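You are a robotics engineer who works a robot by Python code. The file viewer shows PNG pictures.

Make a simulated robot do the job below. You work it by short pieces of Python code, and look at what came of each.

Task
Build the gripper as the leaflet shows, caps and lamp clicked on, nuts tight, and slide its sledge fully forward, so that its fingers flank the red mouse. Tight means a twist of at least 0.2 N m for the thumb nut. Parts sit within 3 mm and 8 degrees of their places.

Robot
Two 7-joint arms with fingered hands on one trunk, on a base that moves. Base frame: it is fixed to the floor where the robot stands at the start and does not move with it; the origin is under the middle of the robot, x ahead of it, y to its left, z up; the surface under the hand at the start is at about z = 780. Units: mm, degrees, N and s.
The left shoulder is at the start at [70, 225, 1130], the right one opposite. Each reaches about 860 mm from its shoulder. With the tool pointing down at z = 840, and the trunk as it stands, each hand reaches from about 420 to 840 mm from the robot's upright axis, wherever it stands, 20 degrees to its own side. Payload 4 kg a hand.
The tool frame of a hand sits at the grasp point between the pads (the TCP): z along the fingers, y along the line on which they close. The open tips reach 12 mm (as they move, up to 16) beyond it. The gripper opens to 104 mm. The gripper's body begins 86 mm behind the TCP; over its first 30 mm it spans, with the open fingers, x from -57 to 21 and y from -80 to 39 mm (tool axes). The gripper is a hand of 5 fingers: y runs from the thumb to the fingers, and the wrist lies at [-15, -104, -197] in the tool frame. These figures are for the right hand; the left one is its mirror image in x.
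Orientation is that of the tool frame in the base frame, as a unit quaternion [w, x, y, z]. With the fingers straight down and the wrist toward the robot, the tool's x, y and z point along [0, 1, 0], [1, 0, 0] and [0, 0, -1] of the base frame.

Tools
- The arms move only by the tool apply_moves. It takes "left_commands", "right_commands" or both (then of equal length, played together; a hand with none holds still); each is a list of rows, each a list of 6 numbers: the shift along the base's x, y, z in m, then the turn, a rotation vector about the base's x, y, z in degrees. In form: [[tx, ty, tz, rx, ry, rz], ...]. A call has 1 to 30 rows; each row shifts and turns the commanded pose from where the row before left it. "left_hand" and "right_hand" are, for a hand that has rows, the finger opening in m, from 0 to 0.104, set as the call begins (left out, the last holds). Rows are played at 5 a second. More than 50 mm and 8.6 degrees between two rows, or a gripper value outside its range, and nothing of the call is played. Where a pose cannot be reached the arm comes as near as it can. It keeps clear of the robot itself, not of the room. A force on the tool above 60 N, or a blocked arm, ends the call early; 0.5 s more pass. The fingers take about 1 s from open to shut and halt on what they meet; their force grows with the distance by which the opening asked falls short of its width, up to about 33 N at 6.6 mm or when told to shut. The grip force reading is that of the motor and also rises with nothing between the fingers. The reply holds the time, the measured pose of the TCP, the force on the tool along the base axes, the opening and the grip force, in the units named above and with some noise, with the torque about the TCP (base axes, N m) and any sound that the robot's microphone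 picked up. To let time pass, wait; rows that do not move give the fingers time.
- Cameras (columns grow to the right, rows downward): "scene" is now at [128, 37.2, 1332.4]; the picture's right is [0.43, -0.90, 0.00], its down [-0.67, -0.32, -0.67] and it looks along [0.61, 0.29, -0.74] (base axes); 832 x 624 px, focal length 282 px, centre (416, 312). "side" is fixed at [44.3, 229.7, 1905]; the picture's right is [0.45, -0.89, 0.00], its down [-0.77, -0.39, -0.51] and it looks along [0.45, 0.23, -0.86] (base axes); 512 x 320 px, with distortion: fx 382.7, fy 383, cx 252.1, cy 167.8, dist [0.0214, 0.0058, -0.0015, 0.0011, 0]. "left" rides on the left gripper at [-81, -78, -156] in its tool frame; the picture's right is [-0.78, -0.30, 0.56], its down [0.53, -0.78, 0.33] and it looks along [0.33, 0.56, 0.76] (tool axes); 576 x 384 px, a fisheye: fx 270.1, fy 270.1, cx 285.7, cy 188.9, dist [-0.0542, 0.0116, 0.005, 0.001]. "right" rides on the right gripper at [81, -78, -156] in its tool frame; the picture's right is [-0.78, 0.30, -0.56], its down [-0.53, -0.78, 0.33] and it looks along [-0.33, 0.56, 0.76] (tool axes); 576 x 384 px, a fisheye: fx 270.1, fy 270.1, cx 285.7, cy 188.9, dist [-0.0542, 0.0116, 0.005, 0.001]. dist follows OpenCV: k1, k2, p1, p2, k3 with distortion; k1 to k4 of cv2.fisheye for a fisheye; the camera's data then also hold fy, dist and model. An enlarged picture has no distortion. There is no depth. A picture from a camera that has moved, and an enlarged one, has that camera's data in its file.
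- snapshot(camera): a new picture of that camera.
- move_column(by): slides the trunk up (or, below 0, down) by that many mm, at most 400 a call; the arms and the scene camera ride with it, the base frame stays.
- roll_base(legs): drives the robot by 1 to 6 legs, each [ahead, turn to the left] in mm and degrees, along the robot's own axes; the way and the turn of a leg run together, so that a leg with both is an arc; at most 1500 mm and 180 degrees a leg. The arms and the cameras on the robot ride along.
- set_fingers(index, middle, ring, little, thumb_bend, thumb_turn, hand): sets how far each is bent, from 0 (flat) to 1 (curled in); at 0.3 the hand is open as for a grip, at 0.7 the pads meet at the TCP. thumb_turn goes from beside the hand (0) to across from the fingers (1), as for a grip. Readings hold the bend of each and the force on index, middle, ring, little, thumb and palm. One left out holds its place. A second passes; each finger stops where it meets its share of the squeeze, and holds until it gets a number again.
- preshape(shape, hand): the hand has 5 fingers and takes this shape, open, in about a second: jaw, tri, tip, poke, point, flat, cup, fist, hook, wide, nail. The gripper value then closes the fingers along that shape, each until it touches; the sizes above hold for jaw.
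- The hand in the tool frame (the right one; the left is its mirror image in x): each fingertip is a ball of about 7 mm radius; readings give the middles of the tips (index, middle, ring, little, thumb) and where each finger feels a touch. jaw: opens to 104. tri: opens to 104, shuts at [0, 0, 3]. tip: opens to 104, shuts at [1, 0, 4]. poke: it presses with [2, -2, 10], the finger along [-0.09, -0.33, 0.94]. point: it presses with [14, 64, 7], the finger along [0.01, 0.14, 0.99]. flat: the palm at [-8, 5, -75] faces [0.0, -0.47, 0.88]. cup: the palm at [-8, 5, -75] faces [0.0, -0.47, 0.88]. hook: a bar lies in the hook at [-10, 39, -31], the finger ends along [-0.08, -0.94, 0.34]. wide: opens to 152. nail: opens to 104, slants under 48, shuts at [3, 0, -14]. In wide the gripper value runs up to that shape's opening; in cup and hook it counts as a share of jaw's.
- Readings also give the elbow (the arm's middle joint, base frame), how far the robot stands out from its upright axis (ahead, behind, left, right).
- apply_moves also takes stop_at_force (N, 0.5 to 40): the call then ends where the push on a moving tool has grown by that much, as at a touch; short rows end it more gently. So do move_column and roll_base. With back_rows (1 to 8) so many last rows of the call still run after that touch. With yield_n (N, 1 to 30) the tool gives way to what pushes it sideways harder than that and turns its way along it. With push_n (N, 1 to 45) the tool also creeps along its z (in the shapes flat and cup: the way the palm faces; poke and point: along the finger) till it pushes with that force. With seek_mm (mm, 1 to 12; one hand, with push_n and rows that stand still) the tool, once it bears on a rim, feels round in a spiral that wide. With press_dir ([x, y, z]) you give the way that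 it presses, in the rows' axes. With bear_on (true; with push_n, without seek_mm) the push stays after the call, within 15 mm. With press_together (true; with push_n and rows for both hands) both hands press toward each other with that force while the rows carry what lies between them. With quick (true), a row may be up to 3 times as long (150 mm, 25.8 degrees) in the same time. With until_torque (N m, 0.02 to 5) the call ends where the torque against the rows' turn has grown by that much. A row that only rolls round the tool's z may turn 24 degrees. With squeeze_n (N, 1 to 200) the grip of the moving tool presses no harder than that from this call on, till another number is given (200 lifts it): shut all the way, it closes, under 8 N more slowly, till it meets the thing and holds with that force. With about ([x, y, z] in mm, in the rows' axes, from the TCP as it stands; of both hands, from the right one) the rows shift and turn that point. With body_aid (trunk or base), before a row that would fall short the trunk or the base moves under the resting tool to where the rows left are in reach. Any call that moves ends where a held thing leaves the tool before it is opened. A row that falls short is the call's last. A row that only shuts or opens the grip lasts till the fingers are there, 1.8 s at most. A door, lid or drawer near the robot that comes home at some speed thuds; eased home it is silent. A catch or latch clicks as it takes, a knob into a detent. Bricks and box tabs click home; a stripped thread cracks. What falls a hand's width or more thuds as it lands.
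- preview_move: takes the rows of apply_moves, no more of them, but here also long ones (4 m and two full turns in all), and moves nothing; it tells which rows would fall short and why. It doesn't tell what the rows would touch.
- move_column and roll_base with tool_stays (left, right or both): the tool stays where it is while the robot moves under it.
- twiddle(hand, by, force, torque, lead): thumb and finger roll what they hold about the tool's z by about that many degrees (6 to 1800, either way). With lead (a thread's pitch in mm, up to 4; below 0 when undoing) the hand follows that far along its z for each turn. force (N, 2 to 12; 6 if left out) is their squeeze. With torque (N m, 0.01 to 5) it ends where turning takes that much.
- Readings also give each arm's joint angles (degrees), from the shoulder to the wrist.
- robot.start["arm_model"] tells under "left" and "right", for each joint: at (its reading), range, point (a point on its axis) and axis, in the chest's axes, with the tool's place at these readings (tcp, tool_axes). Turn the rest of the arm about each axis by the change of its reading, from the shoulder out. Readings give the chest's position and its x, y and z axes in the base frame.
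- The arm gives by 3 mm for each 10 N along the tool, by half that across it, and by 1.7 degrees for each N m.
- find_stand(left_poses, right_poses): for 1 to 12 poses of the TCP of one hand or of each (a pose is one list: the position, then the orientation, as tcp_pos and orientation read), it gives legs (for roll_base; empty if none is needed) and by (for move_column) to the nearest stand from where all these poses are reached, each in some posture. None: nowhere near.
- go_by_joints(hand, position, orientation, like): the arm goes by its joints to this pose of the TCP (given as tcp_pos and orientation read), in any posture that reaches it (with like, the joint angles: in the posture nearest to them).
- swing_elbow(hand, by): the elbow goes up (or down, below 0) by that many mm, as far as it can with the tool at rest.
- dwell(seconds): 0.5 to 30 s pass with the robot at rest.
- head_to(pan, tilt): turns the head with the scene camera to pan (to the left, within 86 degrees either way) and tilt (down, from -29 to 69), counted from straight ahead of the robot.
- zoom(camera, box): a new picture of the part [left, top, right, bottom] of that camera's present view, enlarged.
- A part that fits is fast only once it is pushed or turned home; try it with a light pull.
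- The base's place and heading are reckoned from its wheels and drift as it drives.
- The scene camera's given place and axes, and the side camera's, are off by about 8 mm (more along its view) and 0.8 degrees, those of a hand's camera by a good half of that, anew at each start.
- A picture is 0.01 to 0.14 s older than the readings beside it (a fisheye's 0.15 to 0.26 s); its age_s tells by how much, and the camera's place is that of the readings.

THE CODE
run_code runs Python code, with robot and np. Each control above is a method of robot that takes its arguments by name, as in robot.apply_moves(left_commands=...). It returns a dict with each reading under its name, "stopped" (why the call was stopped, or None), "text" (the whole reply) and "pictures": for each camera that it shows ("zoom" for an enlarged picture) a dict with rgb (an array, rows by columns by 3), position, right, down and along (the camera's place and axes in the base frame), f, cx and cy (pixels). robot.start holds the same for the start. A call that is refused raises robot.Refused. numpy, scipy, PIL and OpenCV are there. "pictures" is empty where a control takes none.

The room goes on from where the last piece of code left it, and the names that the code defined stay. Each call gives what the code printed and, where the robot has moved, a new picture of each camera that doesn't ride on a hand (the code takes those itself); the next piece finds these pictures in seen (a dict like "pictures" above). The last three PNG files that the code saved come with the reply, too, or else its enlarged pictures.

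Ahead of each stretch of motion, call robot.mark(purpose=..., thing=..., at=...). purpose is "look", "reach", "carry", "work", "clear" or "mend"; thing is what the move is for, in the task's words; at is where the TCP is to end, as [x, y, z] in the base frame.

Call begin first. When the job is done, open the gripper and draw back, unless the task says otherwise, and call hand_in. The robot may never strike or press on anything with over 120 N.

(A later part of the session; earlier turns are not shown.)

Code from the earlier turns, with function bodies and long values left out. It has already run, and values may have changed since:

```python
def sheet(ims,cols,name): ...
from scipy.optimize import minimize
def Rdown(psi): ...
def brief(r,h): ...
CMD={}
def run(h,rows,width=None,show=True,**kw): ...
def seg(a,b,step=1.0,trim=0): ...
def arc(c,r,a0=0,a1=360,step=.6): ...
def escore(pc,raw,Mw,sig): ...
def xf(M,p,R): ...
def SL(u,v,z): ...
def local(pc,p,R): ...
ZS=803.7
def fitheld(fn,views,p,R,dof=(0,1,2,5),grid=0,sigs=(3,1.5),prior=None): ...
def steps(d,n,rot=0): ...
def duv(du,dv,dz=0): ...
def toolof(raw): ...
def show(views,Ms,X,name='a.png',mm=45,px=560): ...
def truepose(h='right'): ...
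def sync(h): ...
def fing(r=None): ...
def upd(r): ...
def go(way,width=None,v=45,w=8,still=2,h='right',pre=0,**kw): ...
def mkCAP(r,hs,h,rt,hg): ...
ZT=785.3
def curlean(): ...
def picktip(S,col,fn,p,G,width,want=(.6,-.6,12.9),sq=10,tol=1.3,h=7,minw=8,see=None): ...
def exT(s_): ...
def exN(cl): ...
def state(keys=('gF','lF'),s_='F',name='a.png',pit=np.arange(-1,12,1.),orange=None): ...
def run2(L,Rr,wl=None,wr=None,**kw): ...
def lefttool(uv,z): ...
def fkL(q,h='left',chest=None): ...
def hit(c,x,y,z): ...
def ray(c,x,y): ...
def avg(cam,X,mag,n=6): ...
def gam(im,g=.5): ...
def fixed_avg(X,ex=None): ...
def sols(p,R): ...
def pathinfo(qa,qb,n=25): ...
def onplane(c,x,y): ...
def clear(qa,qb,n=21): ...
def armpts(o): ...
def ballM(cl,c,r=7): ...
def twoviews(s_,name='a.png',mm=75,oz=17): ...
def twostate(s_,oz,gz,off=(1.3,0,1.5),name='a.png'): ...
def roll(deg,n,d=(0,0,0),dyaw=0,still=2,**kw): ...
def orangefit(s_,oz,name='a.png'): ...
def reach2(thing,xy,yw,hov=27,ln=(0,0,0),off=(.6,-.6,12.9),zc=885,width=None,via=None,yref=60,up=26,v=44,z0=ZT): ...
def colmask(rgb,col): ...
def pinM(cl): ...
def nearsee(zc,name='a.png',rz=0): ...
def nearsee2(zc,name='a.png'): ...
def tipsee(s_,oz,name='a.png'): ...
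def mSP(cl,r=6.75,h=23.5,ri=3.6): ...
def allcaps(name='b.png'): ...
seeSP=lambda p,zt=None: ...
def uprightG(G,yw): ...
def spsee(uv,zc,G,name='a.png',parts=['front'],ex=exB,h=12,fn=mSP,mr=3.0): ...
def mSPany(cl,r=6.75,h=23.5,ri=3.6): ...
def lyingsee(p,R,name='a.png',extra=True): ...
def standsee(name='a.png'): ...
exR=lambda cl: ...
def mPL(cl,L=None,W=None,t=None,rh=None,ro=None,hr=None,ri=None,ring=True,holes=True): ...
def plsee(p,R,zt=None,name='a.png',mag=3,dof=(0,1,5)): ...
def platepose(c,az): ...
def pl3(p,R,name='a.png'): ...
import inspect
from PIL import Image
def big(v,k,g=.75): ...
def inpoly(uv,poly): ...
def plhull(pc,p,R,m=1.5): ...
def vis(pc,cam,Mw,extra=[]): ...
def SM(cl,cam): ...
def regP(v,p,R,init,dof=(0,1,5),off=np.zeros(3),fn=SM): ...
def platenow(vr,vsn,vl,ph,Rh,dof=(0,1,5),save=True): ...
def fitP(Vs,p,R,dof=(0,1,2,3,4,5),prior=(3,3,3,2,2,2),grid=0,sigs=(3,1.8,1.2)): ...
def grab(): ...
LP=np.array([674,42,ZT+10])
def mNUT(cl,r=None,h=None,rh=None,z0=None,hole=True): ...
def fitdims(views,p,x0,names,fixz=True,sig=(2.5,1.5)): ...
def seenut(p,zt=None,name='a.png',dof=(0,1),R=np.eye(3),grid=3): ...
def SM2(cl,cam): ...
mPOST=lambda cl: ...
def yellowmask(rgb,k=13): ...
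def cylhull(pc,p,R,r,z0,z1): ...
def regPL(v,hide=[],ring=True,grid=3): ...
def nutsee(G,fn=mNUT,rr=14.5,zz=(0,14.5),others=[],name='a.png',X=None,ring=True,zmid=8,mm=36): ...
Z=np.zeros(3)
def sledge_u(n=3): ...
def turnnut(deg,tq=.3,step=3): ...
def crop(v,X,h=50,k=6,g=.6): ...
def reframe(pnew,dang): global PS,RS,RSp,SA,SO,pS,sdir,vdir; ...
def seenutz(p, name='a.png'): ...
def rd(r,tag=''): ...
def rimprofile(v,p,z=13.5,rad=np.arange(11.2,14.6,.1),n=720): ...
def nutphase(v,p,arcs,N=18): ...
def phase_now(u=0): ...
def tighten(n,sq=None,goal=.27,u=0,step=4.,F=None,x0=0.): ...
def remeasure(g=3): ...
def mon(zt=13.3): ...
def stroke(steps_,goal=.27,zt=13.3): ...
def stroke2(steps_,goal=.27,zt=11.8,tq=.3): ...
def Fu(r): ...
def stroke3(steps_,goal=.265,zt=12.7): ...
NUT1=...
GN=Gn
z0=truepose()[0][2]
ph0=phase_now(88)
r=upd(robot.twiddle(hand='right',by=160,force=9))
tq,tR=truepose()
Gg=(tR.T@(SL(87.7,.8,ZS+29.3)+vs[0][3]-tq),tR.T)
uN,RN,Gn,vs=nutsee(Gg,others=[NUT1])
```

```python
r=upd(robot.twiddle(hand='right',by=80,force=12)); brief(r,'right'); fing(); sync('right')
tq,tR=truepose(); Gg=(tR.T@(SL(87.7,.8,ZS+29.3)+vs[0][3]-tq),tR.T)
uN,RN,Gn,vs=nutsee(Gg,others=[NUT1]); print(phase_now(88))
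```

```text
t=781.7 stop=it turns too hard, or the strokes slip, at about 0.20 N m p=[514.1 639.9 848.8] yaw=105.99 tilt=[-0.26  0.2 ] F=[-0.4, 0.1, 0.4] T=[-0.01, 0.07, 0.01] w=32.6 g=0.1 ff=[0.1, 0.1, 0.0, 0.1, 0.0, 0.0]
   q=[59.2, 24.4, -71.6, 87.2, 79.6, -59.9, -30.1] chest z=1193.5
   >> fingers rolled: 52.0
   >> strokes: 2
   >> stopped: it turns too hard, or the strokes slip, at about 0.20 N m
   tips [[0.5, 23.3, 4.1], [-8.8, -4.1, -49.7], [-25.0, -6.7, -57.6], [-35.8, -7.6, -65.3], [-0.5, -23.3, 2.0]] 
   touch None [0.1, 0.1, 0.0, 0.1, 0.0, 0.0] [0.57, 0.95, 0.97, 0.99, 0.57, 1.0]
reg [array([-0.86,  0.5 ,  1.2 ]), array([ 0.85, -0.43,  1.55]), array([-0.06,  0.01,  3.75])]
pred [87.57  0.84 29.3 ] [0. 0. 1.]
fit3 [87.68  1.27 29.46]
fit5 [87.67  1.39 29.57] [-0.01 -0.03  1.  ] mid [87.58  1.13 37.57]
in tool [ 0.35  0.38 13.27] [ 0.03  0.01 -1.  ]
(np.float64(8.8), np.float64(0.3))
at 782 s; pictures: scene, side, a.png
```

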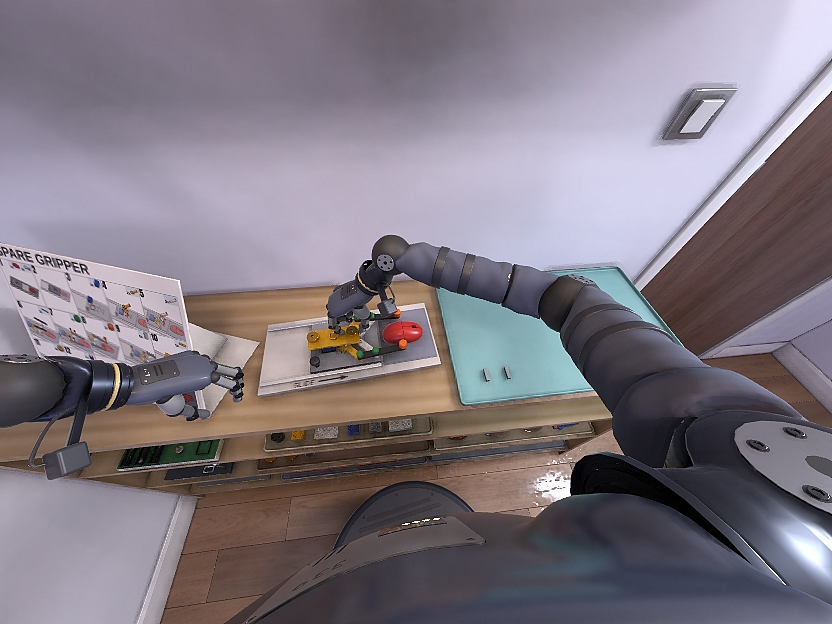

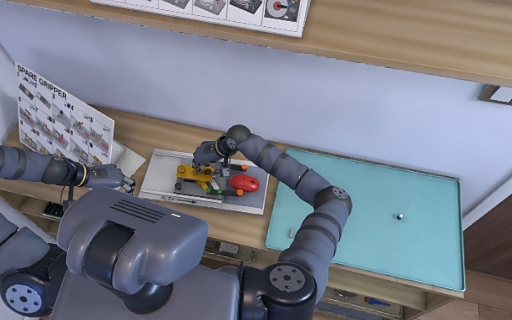

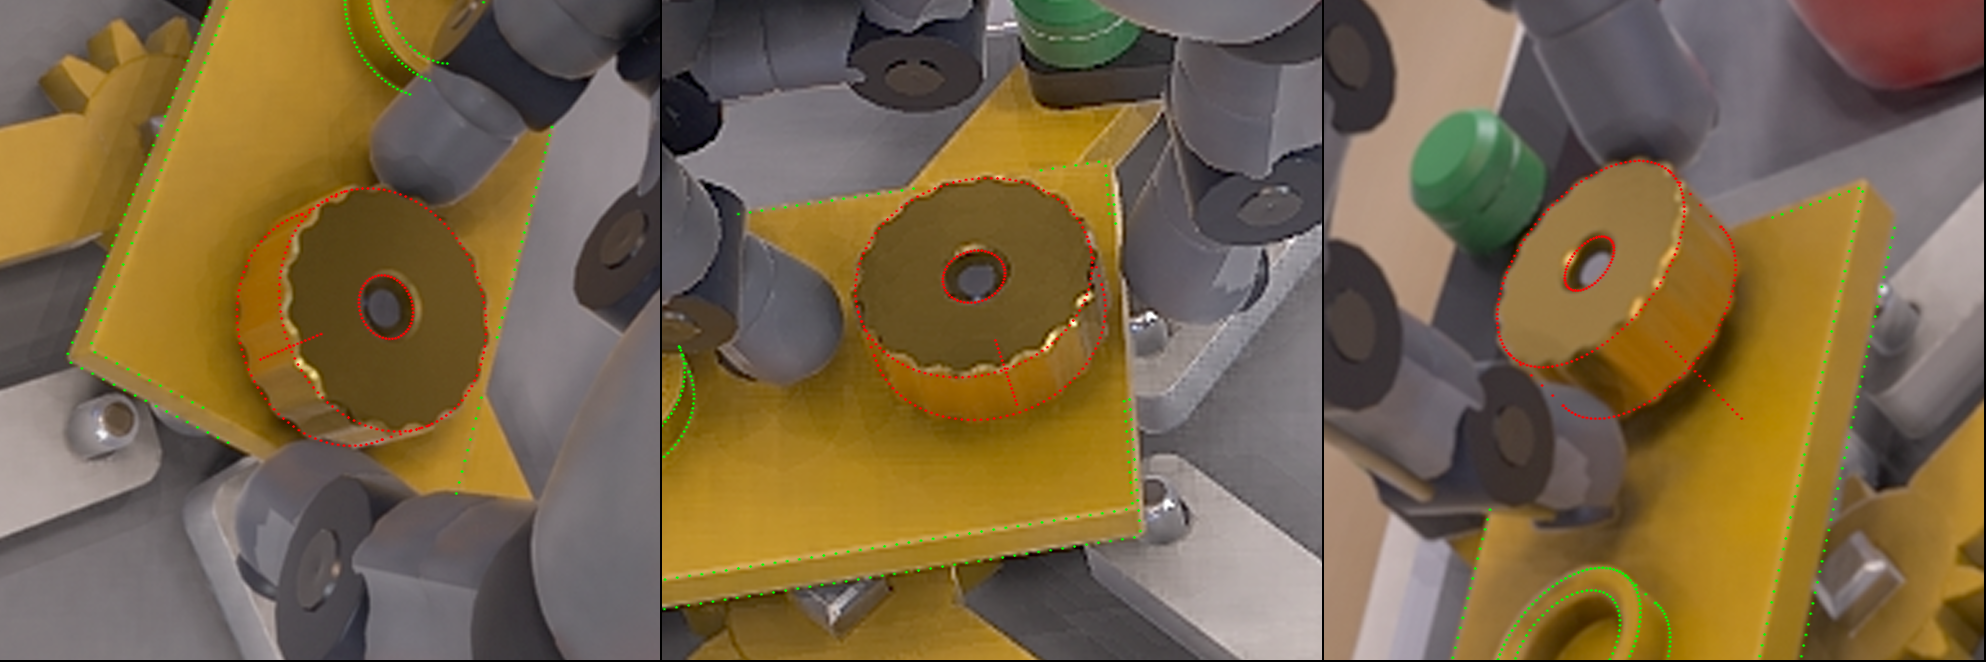

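```python
pn2=SL(87.7,1.2,ZS+29.4)+vs[0][3]; ywT=112
fin=pn2-Rdown(ywT)@np.array([0.4,0.0,13.1])
robot.mark(purpose='reach',thing='thumb nut',at=[float(x) for x in fin])
p0=CMD['right'][0]; y0,l0=curlean()
r=go([(p0+[0,0,10],y0+2,Z),(fin+[0,0,19],ywT,Z)],v=12,w=7,still=0,width=36)
r=upd(robot.preshape(shape='tri',hand='right'))
r=run('right',steps([0,0,-4],4),width=35); fing()
p,G=seenut(pn2,grid=3)
R=CMD['right'][1]; want=np.array([.5,-.1,13.1]); d=R@((G[0]-want)*[.65,.65,1]); print(d)
if r['right_gripper_width']<40:
    r=run('right',steps([d[0],d[1],-4],2)+steps([0,0,d[2]+4],4)+[[0]*6],stop_at_force=2.5); fing()
    p,G=seenutz(p)
```

```text
rows 3 wall 134
t=782.8 stop=None p=[514.5 641.5 867. ] yaw=111.90 tilt=[0.32 0.18] F=[-0.3, -0.1, 0.1] T=[-0.01, 0.02, 0.03] w=37.1 g=0.1 ff=[0.0, 0.1, 0.1, 0.0, 0.0, 0.1]
   q=[60.9, 23.5, -70.3, 85.6, 84.7, -63.5, -37.4] chest z=1193.5
   >> right joints allow a turn about the tool's z of: [190.0, -130.0]
   cmd-meas [-1.28 -0.38 -0.6 ]
t=785.4 stop=None p=[514.6 641.2 862.7] yaw=111.90 tilt=[0.32 0.18] F=[-0.6, -0.1, -0.3] T=[0.01, 0.0, -0.05] w=38.3 g=0.0 ff=[0.0, 0.0, 0.0, 0.0, 0.0, 0.0]
   q=[60.5, 23.5, -70.4, 85.6, 84.5, -63.2, -37.6] chest z=1193.5
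   >> right joints allow a turn about the tool's z of: [190.0, -130.0]
   cmd-meas [-1.38 -0.08 -0.3 ]
   tips [[9.0, 26.6, 4.0], [-9.4, 25.6, 4.7], [-25.3, -7.2, -54.8], [-35.8, -7.9, -62.3], [0.5, -26.5, 2.9]] 
   touch None [0.0, 0.0, 0.0, 0.0, 0.0, 0.0] [0.55, 0.55, 0.95, 0.96, 0.53, 1.0]
nut [513.13 642.76 834.3 ] in tool [-0.6  -0.13 28.76] normal [0. 0. 1.] score 1.28
[  0.67   0.25 -15.66]
t=787.0 stop=None p=[515.8 641.3 847.1] yaw=111.90 tilt=[0.29 0.29] F=[0.0, 0.6, 0.3] T=[0.01, -0.02, -0.02] w=34.9 g=0.1 ff=[0.0, 0.0, 0.0, 0.1, 0.0, 0.1]
   q=[59.3, 23.0, -70.8, 84.0, 84.1, -62.1, -39.2] chest z=1193.5
   >> right joints allow a turn about the tool's z of: [130.0, -130.0]
   cmd-meas [-1.91  0.07 -0.36]
   tips [[8.5, 24.7, 4.7], [-7.8, 24.3, 3.4], [-25.3, -7.2, -54.8], [-35.8, -7.9, -62.3], [0.3, -24.6, 2.9]] 
   touch None [0.0, 0.0, 0.0, 0.1, 0.0, 0.1] [0.56, 0.56, 0.95, 0.96, 0.57, 1.0]
in tool [ 2.59 -1.59 12.25]
at 787 s; pictures: scene, side, a.png
```

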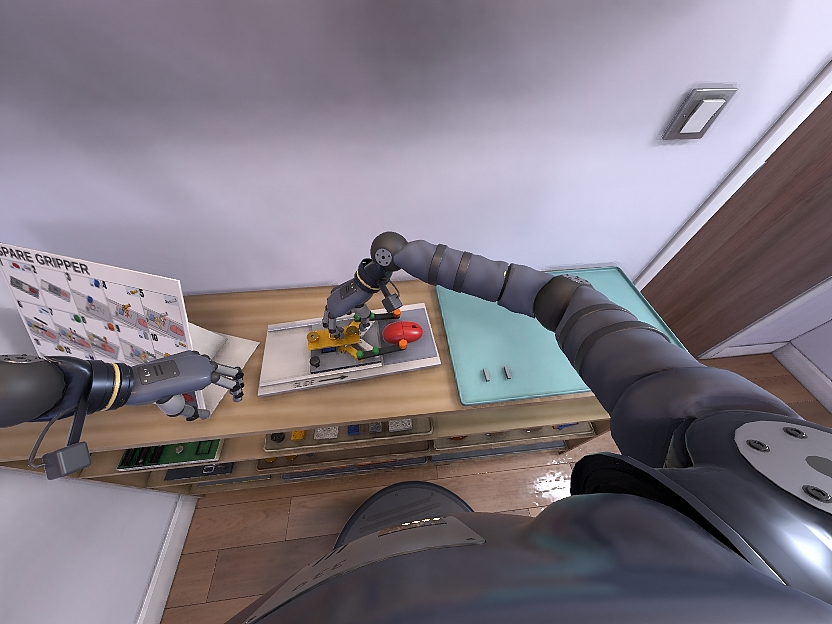

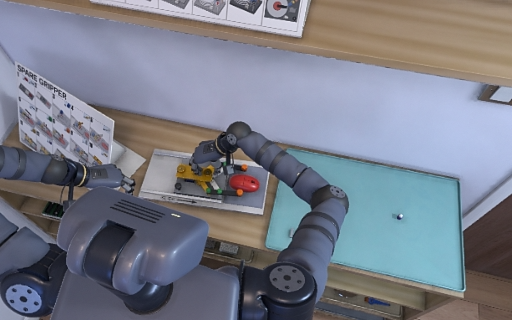

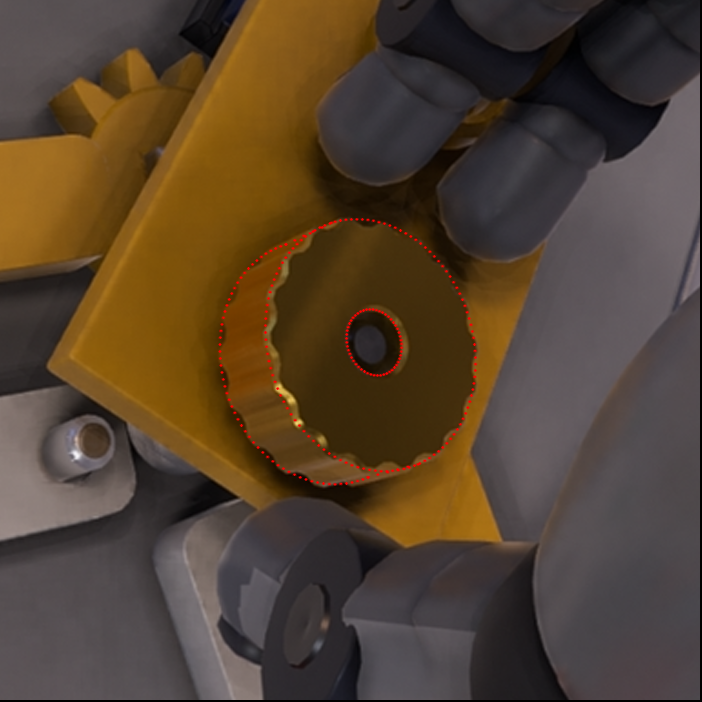

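```python
print('knurl',mon(12.9)[0])
robot.mark(purpose='work',thing='thumb nut',at=[float(x) for x in truepose()[0]])
R=CMD['right'][1]
r=run('right',steps(R@np.array([1.1,-.8,0]),1)+[[0]*6]*6,width=0,squeeze_n=18,show=False); F,t=rd(r,'closed'); ph,g,v=mon(12.9)
r=run('right',steps(R@np.array([0,-3.4,0]),2)+[[0]*6]*3,show=False); F,t=rd(r,'fwd'); print('push',Fu(r))
if Fu(r)<5:
    r=run('right',steps(R@np.array([0,-1.4,0]),1)+[[0]*6]*3,show=False); F,t=rd(r,'fwd'); print('push',Fu(r))
ph,g,v=mon(12.9); print(r.get('right_touch')); Image.fromarray(big(v,1.5)).save('a.png')
```

```text
knurl 8.9 (0.31) in tool [ 2.11 -1.19] tcp z 846.6
knurl 8.861267185779868
closed yaw 111.9 Tz -0.05 Ftool [-0.2  0.5 -0.4] idx [8.4, 17.1, 4.0] mid [-7.9, 17.7, 4.8] th [-0.5, -16.6, 2.1] ff [8.5, 9.3, 16.3] w 19.1  []
     knurl 8.6 (0.25) in tool [-0.37  1.41] tcp z 845.9
fwd yaw 111.9 Tz -0.06 Ftool [-2.3  5.1  0.3] idx [8.4, 17.1, 4.0] mid [-7.8, 18.1, 3.0] th [-0.4, -15.9, 1.9] ff [9.8, 11.6, 14.5] w 18.7  []
push 5.304859643745785
     knurl 8.8 (0.26) in tool [-0.31  2.12] tcp z 846.1
[[6.4, 14.0, 4.0], [-5.3, 13.7, 4.0], None, None, [1.2, -11.3, 2.1]]
at 790 s; pictures: scene, side, a.png
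```

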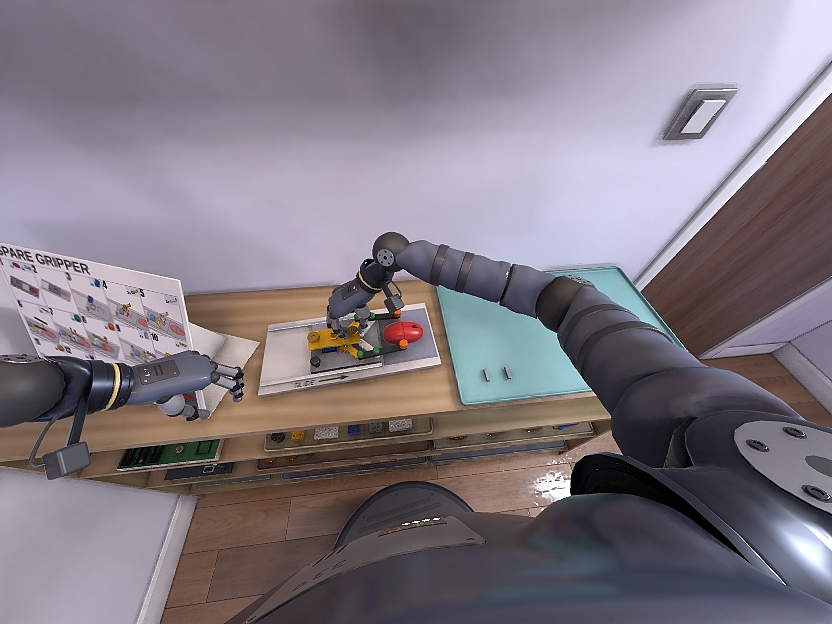

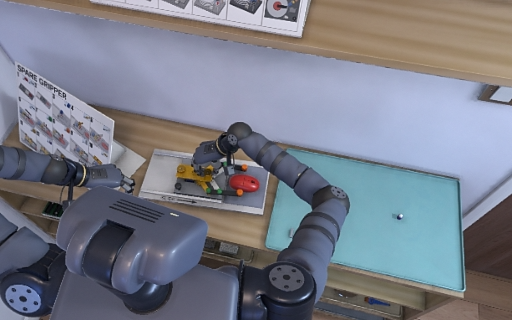

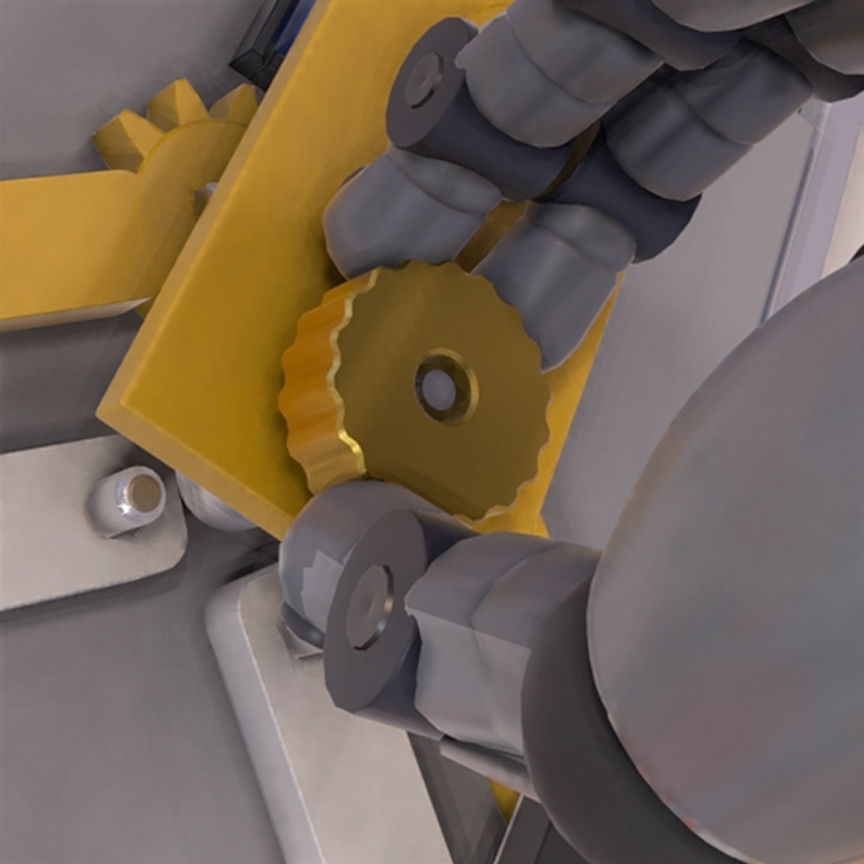

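```python
def stroke4(steps_,F,goal=.25,zt=12.9,fx=4.):
    L=[]; v=None
    for k,st in enumerate(steps_):
        n=int(np.ceil(st/5.01)); d=CMD['right'][1]@np.array([-np.clip((fx-F[0]-st*.3)/4.5,0,.16*st),0,0])
        r=run('right',[[*(d/1000/n),0,0,-st/n]]*n+[[0]*6]*2,show=False); F,t=rd(r,k); ph,g,v=mon(zt)
        T=r['right_ft_torque'][2]+(g[0]*F[1]-g[1]*F[0])/1000; L.append(T); print('     about the nut',round(T,3))
        if r['stopped'] or (len(L)>1 and np.mean(L[-2:])>goal) or L[-1]>goal+.03 or abs(F[0])>6.5 or F[1]>10.5 or abs(t[4][0])>4.5 or t[0][0]>13 or t[1][0]<-12.5 or abs(g[0])>2.8 or r['right_gripper_width']<16.3: break
    return r,F,L,v
r,F,L,v=stroke4([10,5,5,4,4],F); Image.fromarray(big(v,1.5)).save('a.png')
```

```text
0 yaw 102.5 Tz 0.12 Ftool [1.6 4.4 0.4] idx [10.3, 16.9, 4.8] mid [-9.4, 18.3, 4.6] th [-1.9, -15.3, 2.3] ff [10.1, 8.5, 14.0] w 18.8  []
     knurl 8.2 (0.31) in tool [-1.1   2.19] tcp z 846.8
     about the nut 0.112
1 yaw 97.6 Tz 0.13 Ftool [0.2 4.2 0. ] idx [10.3, 16.9, 4.8] mid [-9.6, 18.0, 4.6] th [-1.9, -15.3, 2.3] ff [11.2, 9.8, 14.8] w 18.5  []
     knurl 8.0 (0.22) in tool [-0.88  2.51] tcp z 846.9
     about the nut 0.126
2 yaw 92.4 Tz 0.22 Ftool [2.3 3.9 0.1] idx [10.3, 16.9, 4.8] mid [-8.1, 17.5, 4.1] th [-1.1, -16.3, 2.8] ff [13.1, 10.6, 15.5] w 18.3  []
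     knurl 5.7 (0.23) in tool [-0.73  2.4 ] tcp z 846.0
     about the nut 0.212
3 yaw 88.6 Tz 0.22 Ftool [3.6 4.8 0.2] idx [8.8, 16.8, 3.4] mid [-8.1, 17.5, 4.1] th [-0.1, -16.2, 3.9] ff [14.0, 10.8, 14.8] w 18.0  []
     knurl 1.3 (0.24) in tool [-0.69  2.26] tcp z 846.8
     about the nut 0.209
4 yaw 84.6 Tz 0.26 Ftool [ 3.7  2.5 -0.3] idx [8.8, 16.8, 3.4] mid [-8.1, 17.5, 4.1] th [1.3, -15.4, 3.4] ff [13.7, 9.1, 15.9] w 18.3  []
     knurl -1.8 (0.24) in tool [-0.47  2.08] tcp z 845.0
     about the nut 0.251
at 794 s; pictures: scene, side, a.png
```

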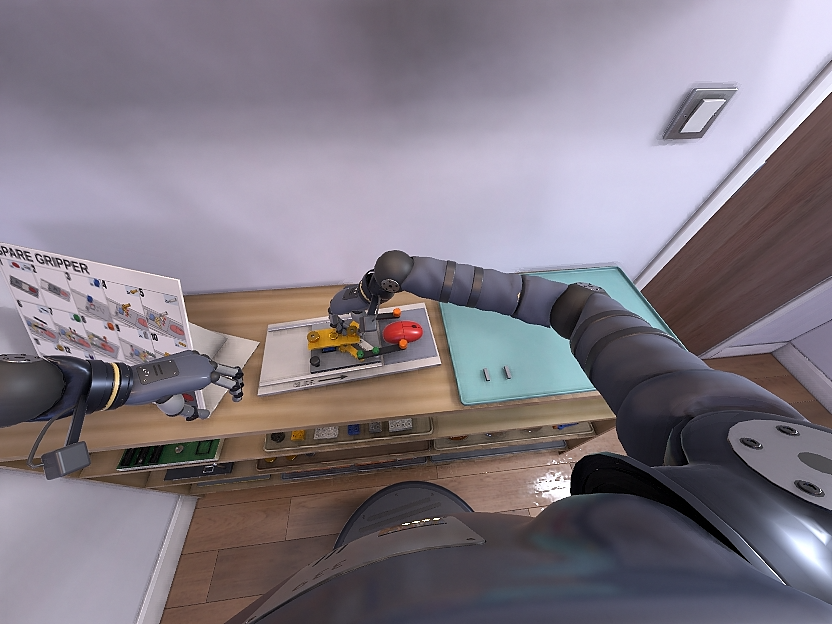

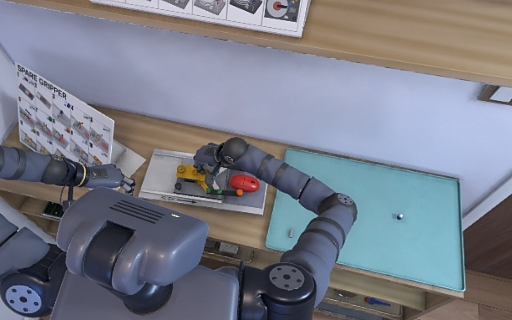

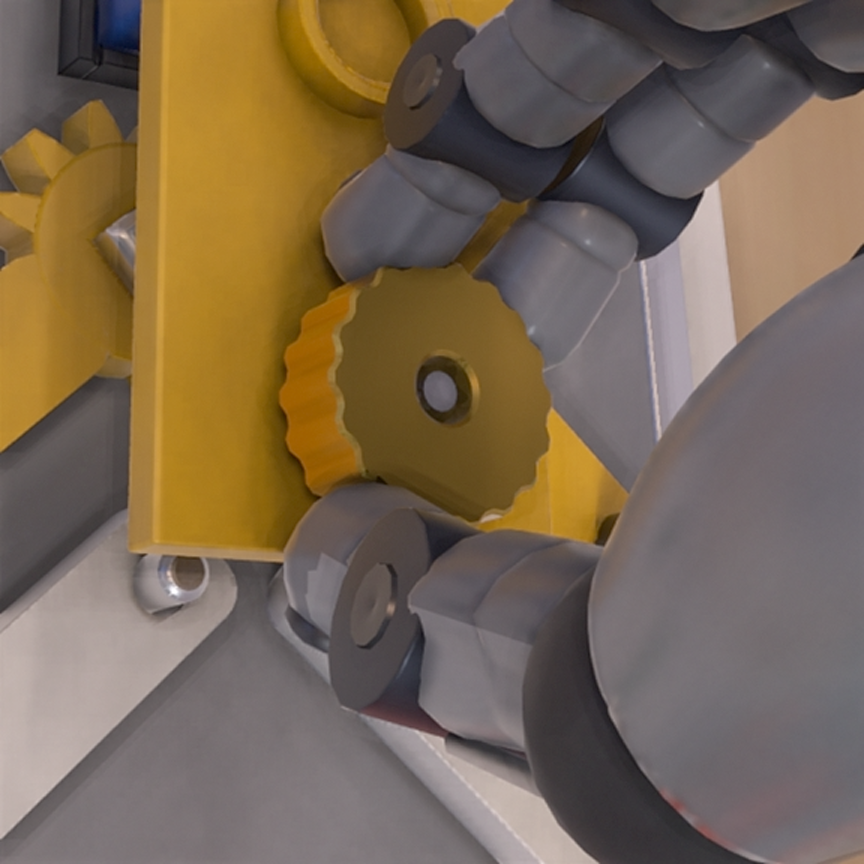

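```python
r,F,L,v=stroke4([4,4,3],F,goal=.255,fx=4.5); Image.fromarray(big(v,1.5)).save('a.png')
```

```text
0 yaw 80.6 Tz 0.25 Ftool [ 5.7  3.9 -0.1] idx [9.2, 15.4, 3.8] mid [-8.1, 17.5, 4.1] th [3.1, -16.7, 2.6] ff [12.7, 11.1, 13.9] w 18.6  []
     knurl -3.9 (0.23) in tool [-1.2   2.04] tcp z 846.9
     about the nut 0.234
1 yaw 76.9 Tz 0.27 Ftool [6.3 3.4 0.1] idx [9.2, 15.4, 3.8] mid [-7.7, 19.3, 3.4] th [1.8, -16.0, 3.0] ff [13.0, 11.5, 14.0] w 18.7  []
     knurl -3.3 (0.18) in tool [-1.93  2.19] tcp z 846.3
     about the nut 0.25
2 yaw 73.8 Tz 0.22 Ftool [9.5 2.3 0.4] idx [9.0, 14.5, 4.0] mid [-7.7, 19.3, 3.4] th [1.8, -16.0, 3.0] ff [11.5, 11.3, 13.0] w 18.6  []
     knurl -1.9 (0.16) in tool [-2.53  1.8 ] tcp z 846.7
     about the nut 0.197
at 796 s; pictures: scene, side, a.png
```

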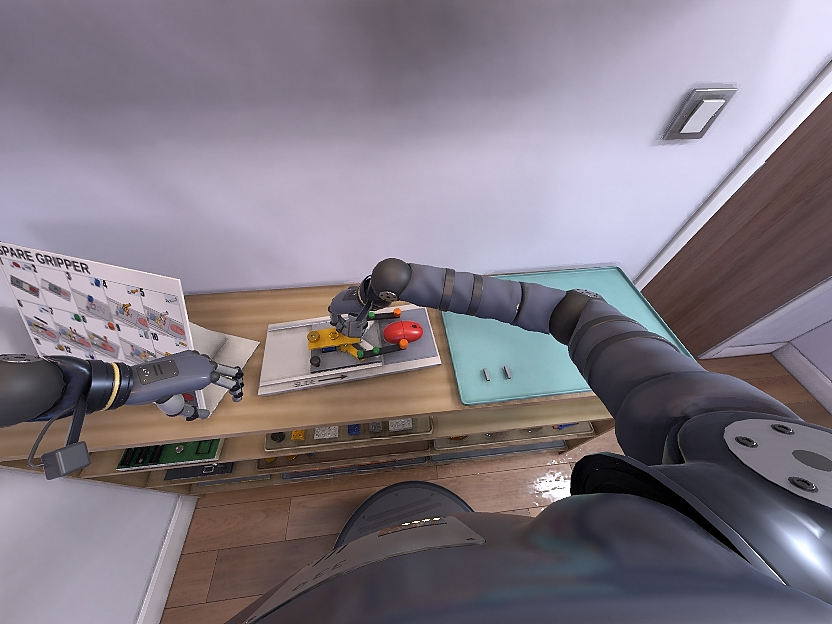

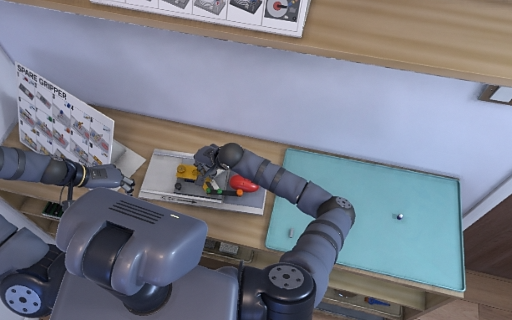

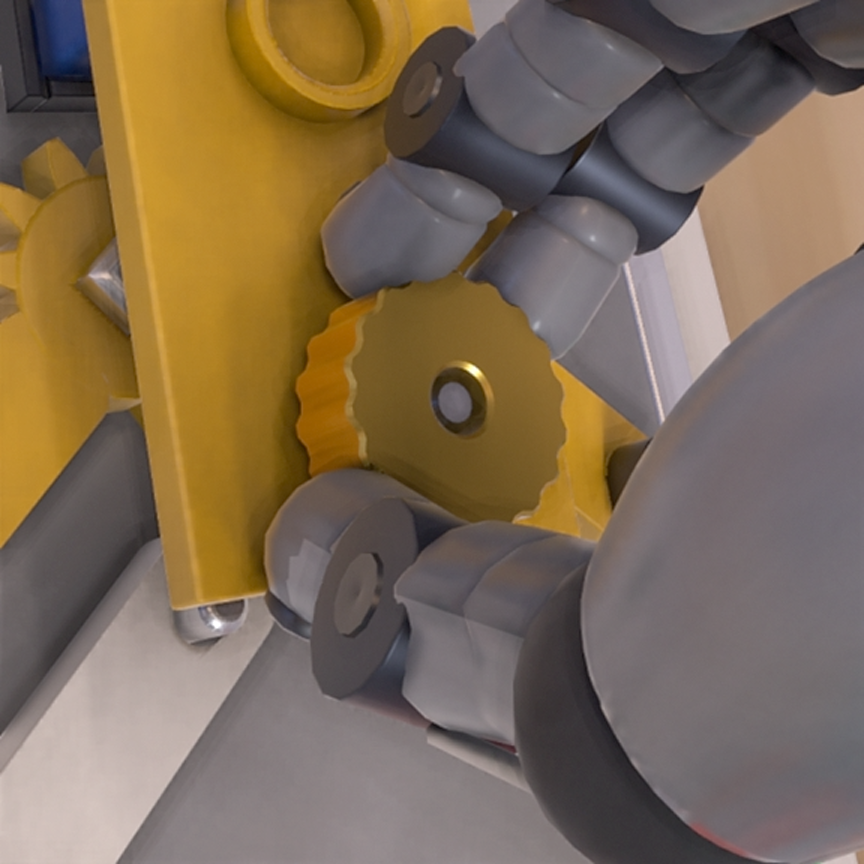

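```python
robot.mark(purpose='clear',thing='thumb nut',at=[float(x) for x in truepose()[0]+[0,0,30]])
R=CMD['right'][1]
r=run('right',steps(R@np.array([1.0,2.0,-.7]),1)+[[0]*6]*3,width=37,show=False); F,t=rd(r,'open'); print(r['right_contact_force'])
sync('right'); print('knurl',mon(13.4)[0])
if r['right_gripper_width']>32 and max(r['right_finger forces'])<1.2:
    r=reach2('lamp',LP[:2]+[-2,2],52,hov=38,off=(.6,-.6,14),zc=892,up=26,yref=70)
    if r is not None:
        r=upd(robot.preshape(shape='tip',hand='right')); brief(r,'right'); fing(); sync('right')
        a=avg('right',LP,6,3); sc=avg('scene',LP,6,2); sd=avg('side',LP,6,2)
        sheet([crop(a,LP+[-2,2,0],150,2,.7),crop(sc,LP,50,6,.7),crop(sd,LP,33,9,.7)],3,'a.png')
```

```text
open yaw 72.9 Tz -0.01 Ftool [1.3 0.1 0.1] idx [9.7, 25.5, 3.4] mid [-8.1, 26.2, 3.4] th [0.8, -26.8, 2.7] ff [0.1, 0.0, 0.0] w 36.1  []
[0.0, -0.8, -0.6]
     knurl -1.7 (0.26) in tool [3.79 0.71] tcp z 847.9
knurl -1.7149123772244708
rows 19 wall 127
t=801.3 stop=None p=[674.1  44.2 835.9] yaw=52.19 tilt=[-0.4  -0.11] F=[0.1, -0.9, -1.0] T=[-0.02, 0.03, 0.02] w=36.0 g=0.0 ff=[0.1, 0.0, 0.0, 0.0, 0.0, 0.0]
   q=[33.0, 87.7, -61.1, 71.3, 137.8, -43.8, -73.5] chest z=1191.9
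   >> right joints allow a turn about the tool's z of: [20.0, -70.0]
   cmd-meas [-1.26 -0.1   1.4 ]
t=802.2 stop=None p=[674.1  44.3 836. ] yaw=52.19 tilt=[-0.4  -0.11] F=[0.6, -0.1, -0.5] T=[-0.02, 0.02, -0.01] w=89.9 g=0.0 ff=[0.0, 0.0, 0.1, 0.1, 0.0, 0.1]
   q=[33.0, 87.7, -61.1, 71.3, 137.7, -43.8, -73.4] chest z=1191.9
   tips [[1.1, 58.7, 1.8], [-9.4, -3.3, -44.0], [-24.8, -7.3, -54.8], [-36.3, -8.1, -62.3], [-0.4, -59.5, 1.3]] 
   touch None [0.0, 0.0, 0.1, 0.1, 0.0, 0.1] [0.31, 0.91, 0.95, 0.96, 0.35, 0.98]
at 811 s; pictures: scene, side, a.png
```

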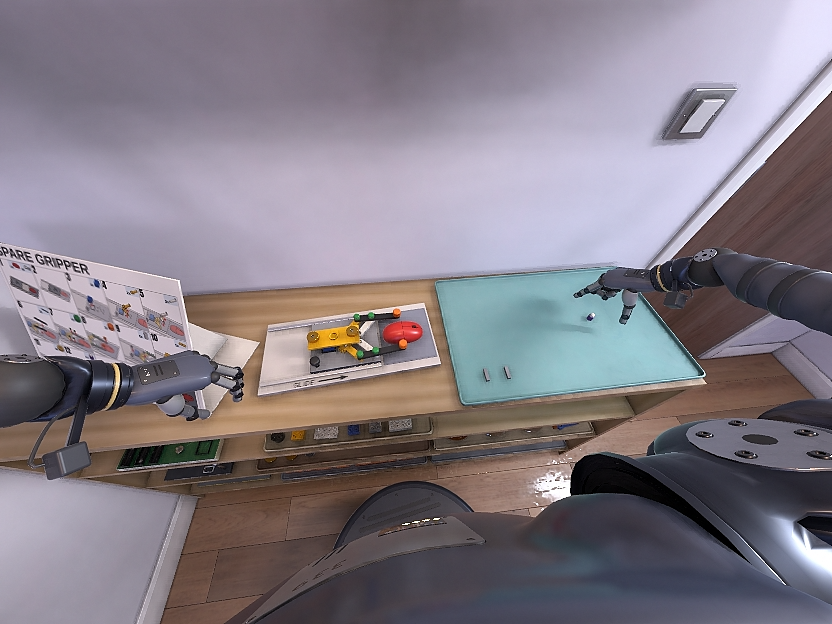

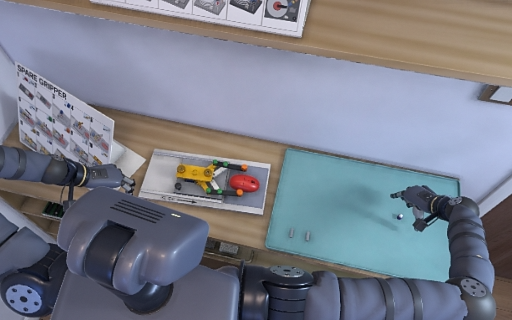

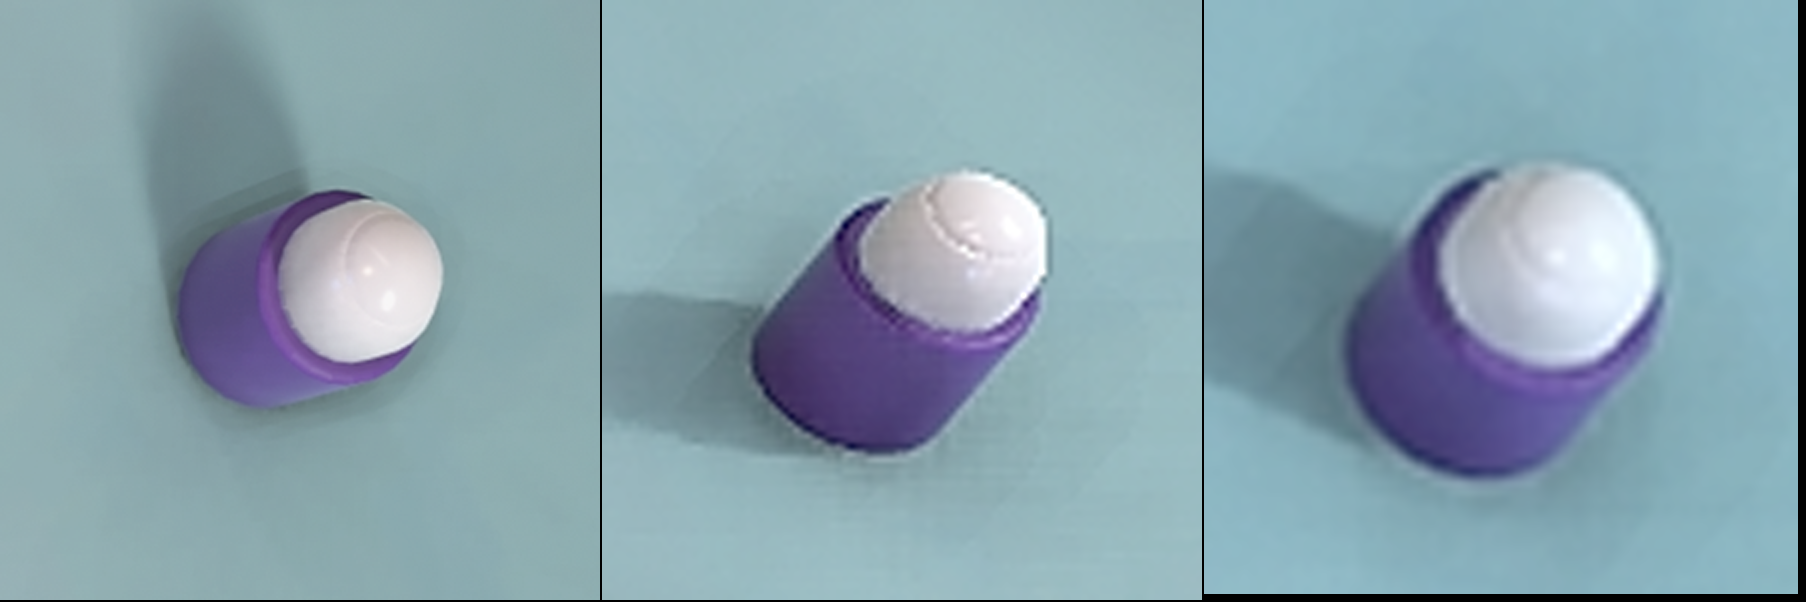

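```python
LD=dict(r=7.,h=13.,r1=5.8,r2=4.3,h2=19.)
def mLAMP(cl,**kw):
    d=dict(LD); d.update(kw); az=np.degrees(np.arctan2(cl[1],cl[0])); r,h=d['r'],d['h']
    o=[arc([0,0,0.3],r,az-90,az+90,.4),arc([0,0,h-.3],r,az-125,az+125,.5),arc([0,0,h],d['r1'],az-95,az+95,.4),arc([0,0,d['h2']],d['r2'],az+100,az+260,.4)]
    for s_ in(-90,90):
        e=np.array([np.cos(np.radians(az+s_)),np.sin(np.radians(az+s_))]); o.append(seg([*(r*e),0],[*(r*e),h],.5))
    return np.vstack(o)
def fitdims2(views,ps,names,fn=mLAMP,D=LD,sig=(2.5,1.5)):
    x=np.r_[np.ravel([p[:2] for p in ps]),[D[k] for k in names]]
    for sg in sig:
        def f(x):
            kw=dict(zip(names,x[2*len(views):])); s=0
            for i,v in enumerate(views):
                P=np.r_[x[2*i:2*i+2],ZT]; s-=escore(v[0],v[1],xf(fn(local(v[0],P,np.eye(3)),**kw),P,np.eye(3)),sg)
            return s
        x=minimize(f,x,method='Nelder-Mead',options=dict(initial_simplex=np.vstack([x,x+np.eye(len(x))*.4]),xatol=.02,fatol=1e-5,maxiter=2500)).x
    return x
P0=np.r_[LP[:2],ZT]; ps=[fitheld(mLAMP,[v],P0,np.eye(3),dof=(0,1),grid=5,sigs=(3,2))[0] for v in(a,sc,sd)]; print(ps)
names=['r','h','r1','r2','h2']; x=fitdims2([a,sc,sd],ps,names); print(x); LD.update(zip(names,x[6:]))
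show([a,sc,sd],[xf(mLAMP(local(v[0],np.r_[x[2*i:2*i+2],ZT],np.eye(3))),np.r_[x[2*i:2*i+2],ZT],np.eye(3)) for i,v in enumerate((a,sc,sd))],P0+[0,0,10],mm=20,px=640)
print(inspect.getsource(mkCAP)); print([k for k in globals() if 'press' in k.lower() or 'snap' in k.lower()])
```

```text
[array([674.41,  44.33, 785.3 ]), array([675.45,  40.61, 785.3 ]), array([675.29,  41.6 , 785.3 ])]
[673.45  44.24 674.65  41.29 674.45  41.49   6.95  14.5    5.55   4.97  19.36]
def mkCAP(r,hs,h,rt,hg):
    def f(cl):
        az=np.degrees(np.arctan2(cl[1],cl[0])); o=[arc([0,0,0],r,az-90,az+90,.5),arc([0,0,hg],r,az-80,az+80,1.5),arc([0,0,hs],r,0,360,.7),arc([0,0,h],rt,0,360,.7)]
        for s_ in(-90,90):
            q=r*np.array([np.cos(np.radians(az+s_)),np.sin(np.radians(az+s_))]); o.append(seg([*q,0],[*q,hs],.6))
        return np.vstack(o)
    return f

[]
at 811 s; pictures: a.png
```

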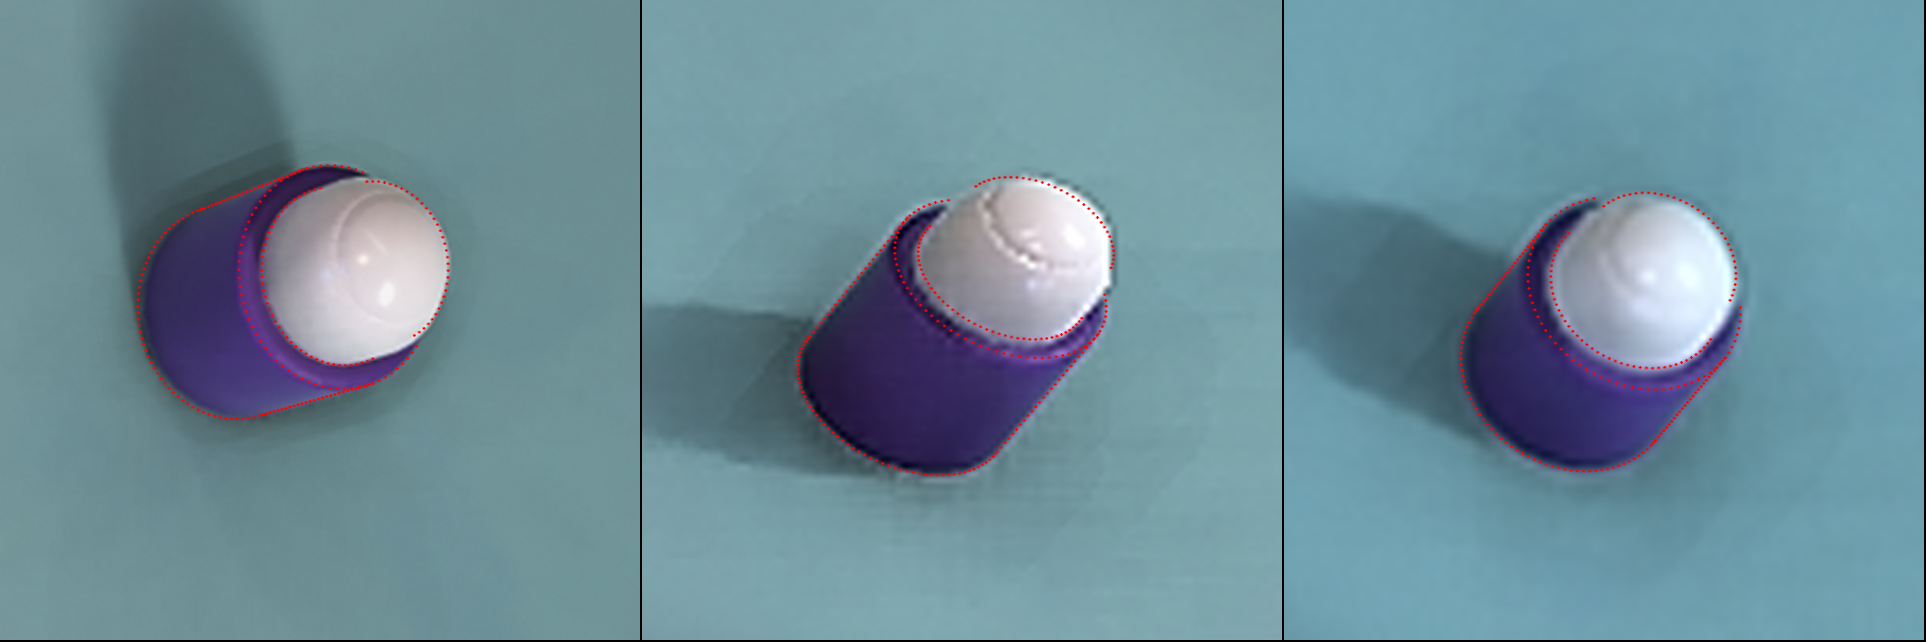

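```python
def seelamp(p,zt=None,name='a.png',dof=(0,1),R=np.eye(3),grid=3):
    a=avg('right',np.array(p)+[0,0,10],6,2); tq,tR=toolof(a[1]); p=np.array(p,float)
    if zt is not None: p[2]=tq[2]-zt
    p,R,Ms=fitheld(mLAMP,[a],p,R,dof=(0,1),grid=grid,sigs=(3,2)); p,R,Ms=fitheld(mLAMP,[a],p,R,dof=dof,sigs=(2,1.4)); G=(tR.T@(p-tq),tR.T@R)
    print('lamp',p,'in tool',G[0],'normal',R[:,2],'score',round(float(escore(a[0],a[1],Ms[0],1.5)),2)); show([a],Ms,p+[0,0,10],mm=28,px=700,name=name); return p,G
p,G=seelamp([673.45,44.24,ZT],grid=1.5)
robot.mark(purpose='reach',thing='lamp',at=[float(x) for x in p+[0,0,14.6]])
want=np.array([.6,-.6,14.6]); R=CMD['right'][1]; d=R@((G[0]-want)*[.8,.8,1]); print(d)
r=run('right',steps([d[0],d[1],d[2]*.4],3)+steps([0,0,d[2]*.6],5)+[[0]*6]*2,width=28,stop_at_force=2); fing()
p,G=seelamp(p)
```

```text
lamp [673.45  44.21 785.3 ] in tool [-0.12  0.07 50.49] normal [0. 0. 1.] score 1.45
[  0.84  -0.15 -35.88]
t=817.7 stop=None p=[675.5  42.  801.8] yaw=52.19 tilt=[-0.4  -0.11] F=[0.0, 0.6, -0.2] T=[0.01, 0.0, -0.01] w=27.6 g=0.1 ff=[0.0, 0.0, 0.0, 0.0, 0.0, 0.0]
   q=[31.0, 83.6, -61.4, 66.8, 139.7, -42.6, -77.6] chest z=1191.9
   >> right joints allow a turn about the tool's z of: [20.0, -60.0]
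   cmd-meas [-1.42  2.36 -1.78]
   tips [[0.1, 21.0, 3.8], [-9.5, -3.2, -47.0], [-24.8, -7.3, -54.8], [-35.6, -9.4, -62.4], [0.7, -21.8, 3.3]] 
   touch None [0.0, 0.0, 0.0, 0.0, 0.0, 0.0] [0.58, 0.93, 0.95, 0.96, 0.59, 1.0]
lamp [672.32  44.36 785.3 ] in tool [ 2.82 -1.42 15.54] normal [0. 0. 1.] score 1.35
at 818 s; pictures: scene, side, a.png
```

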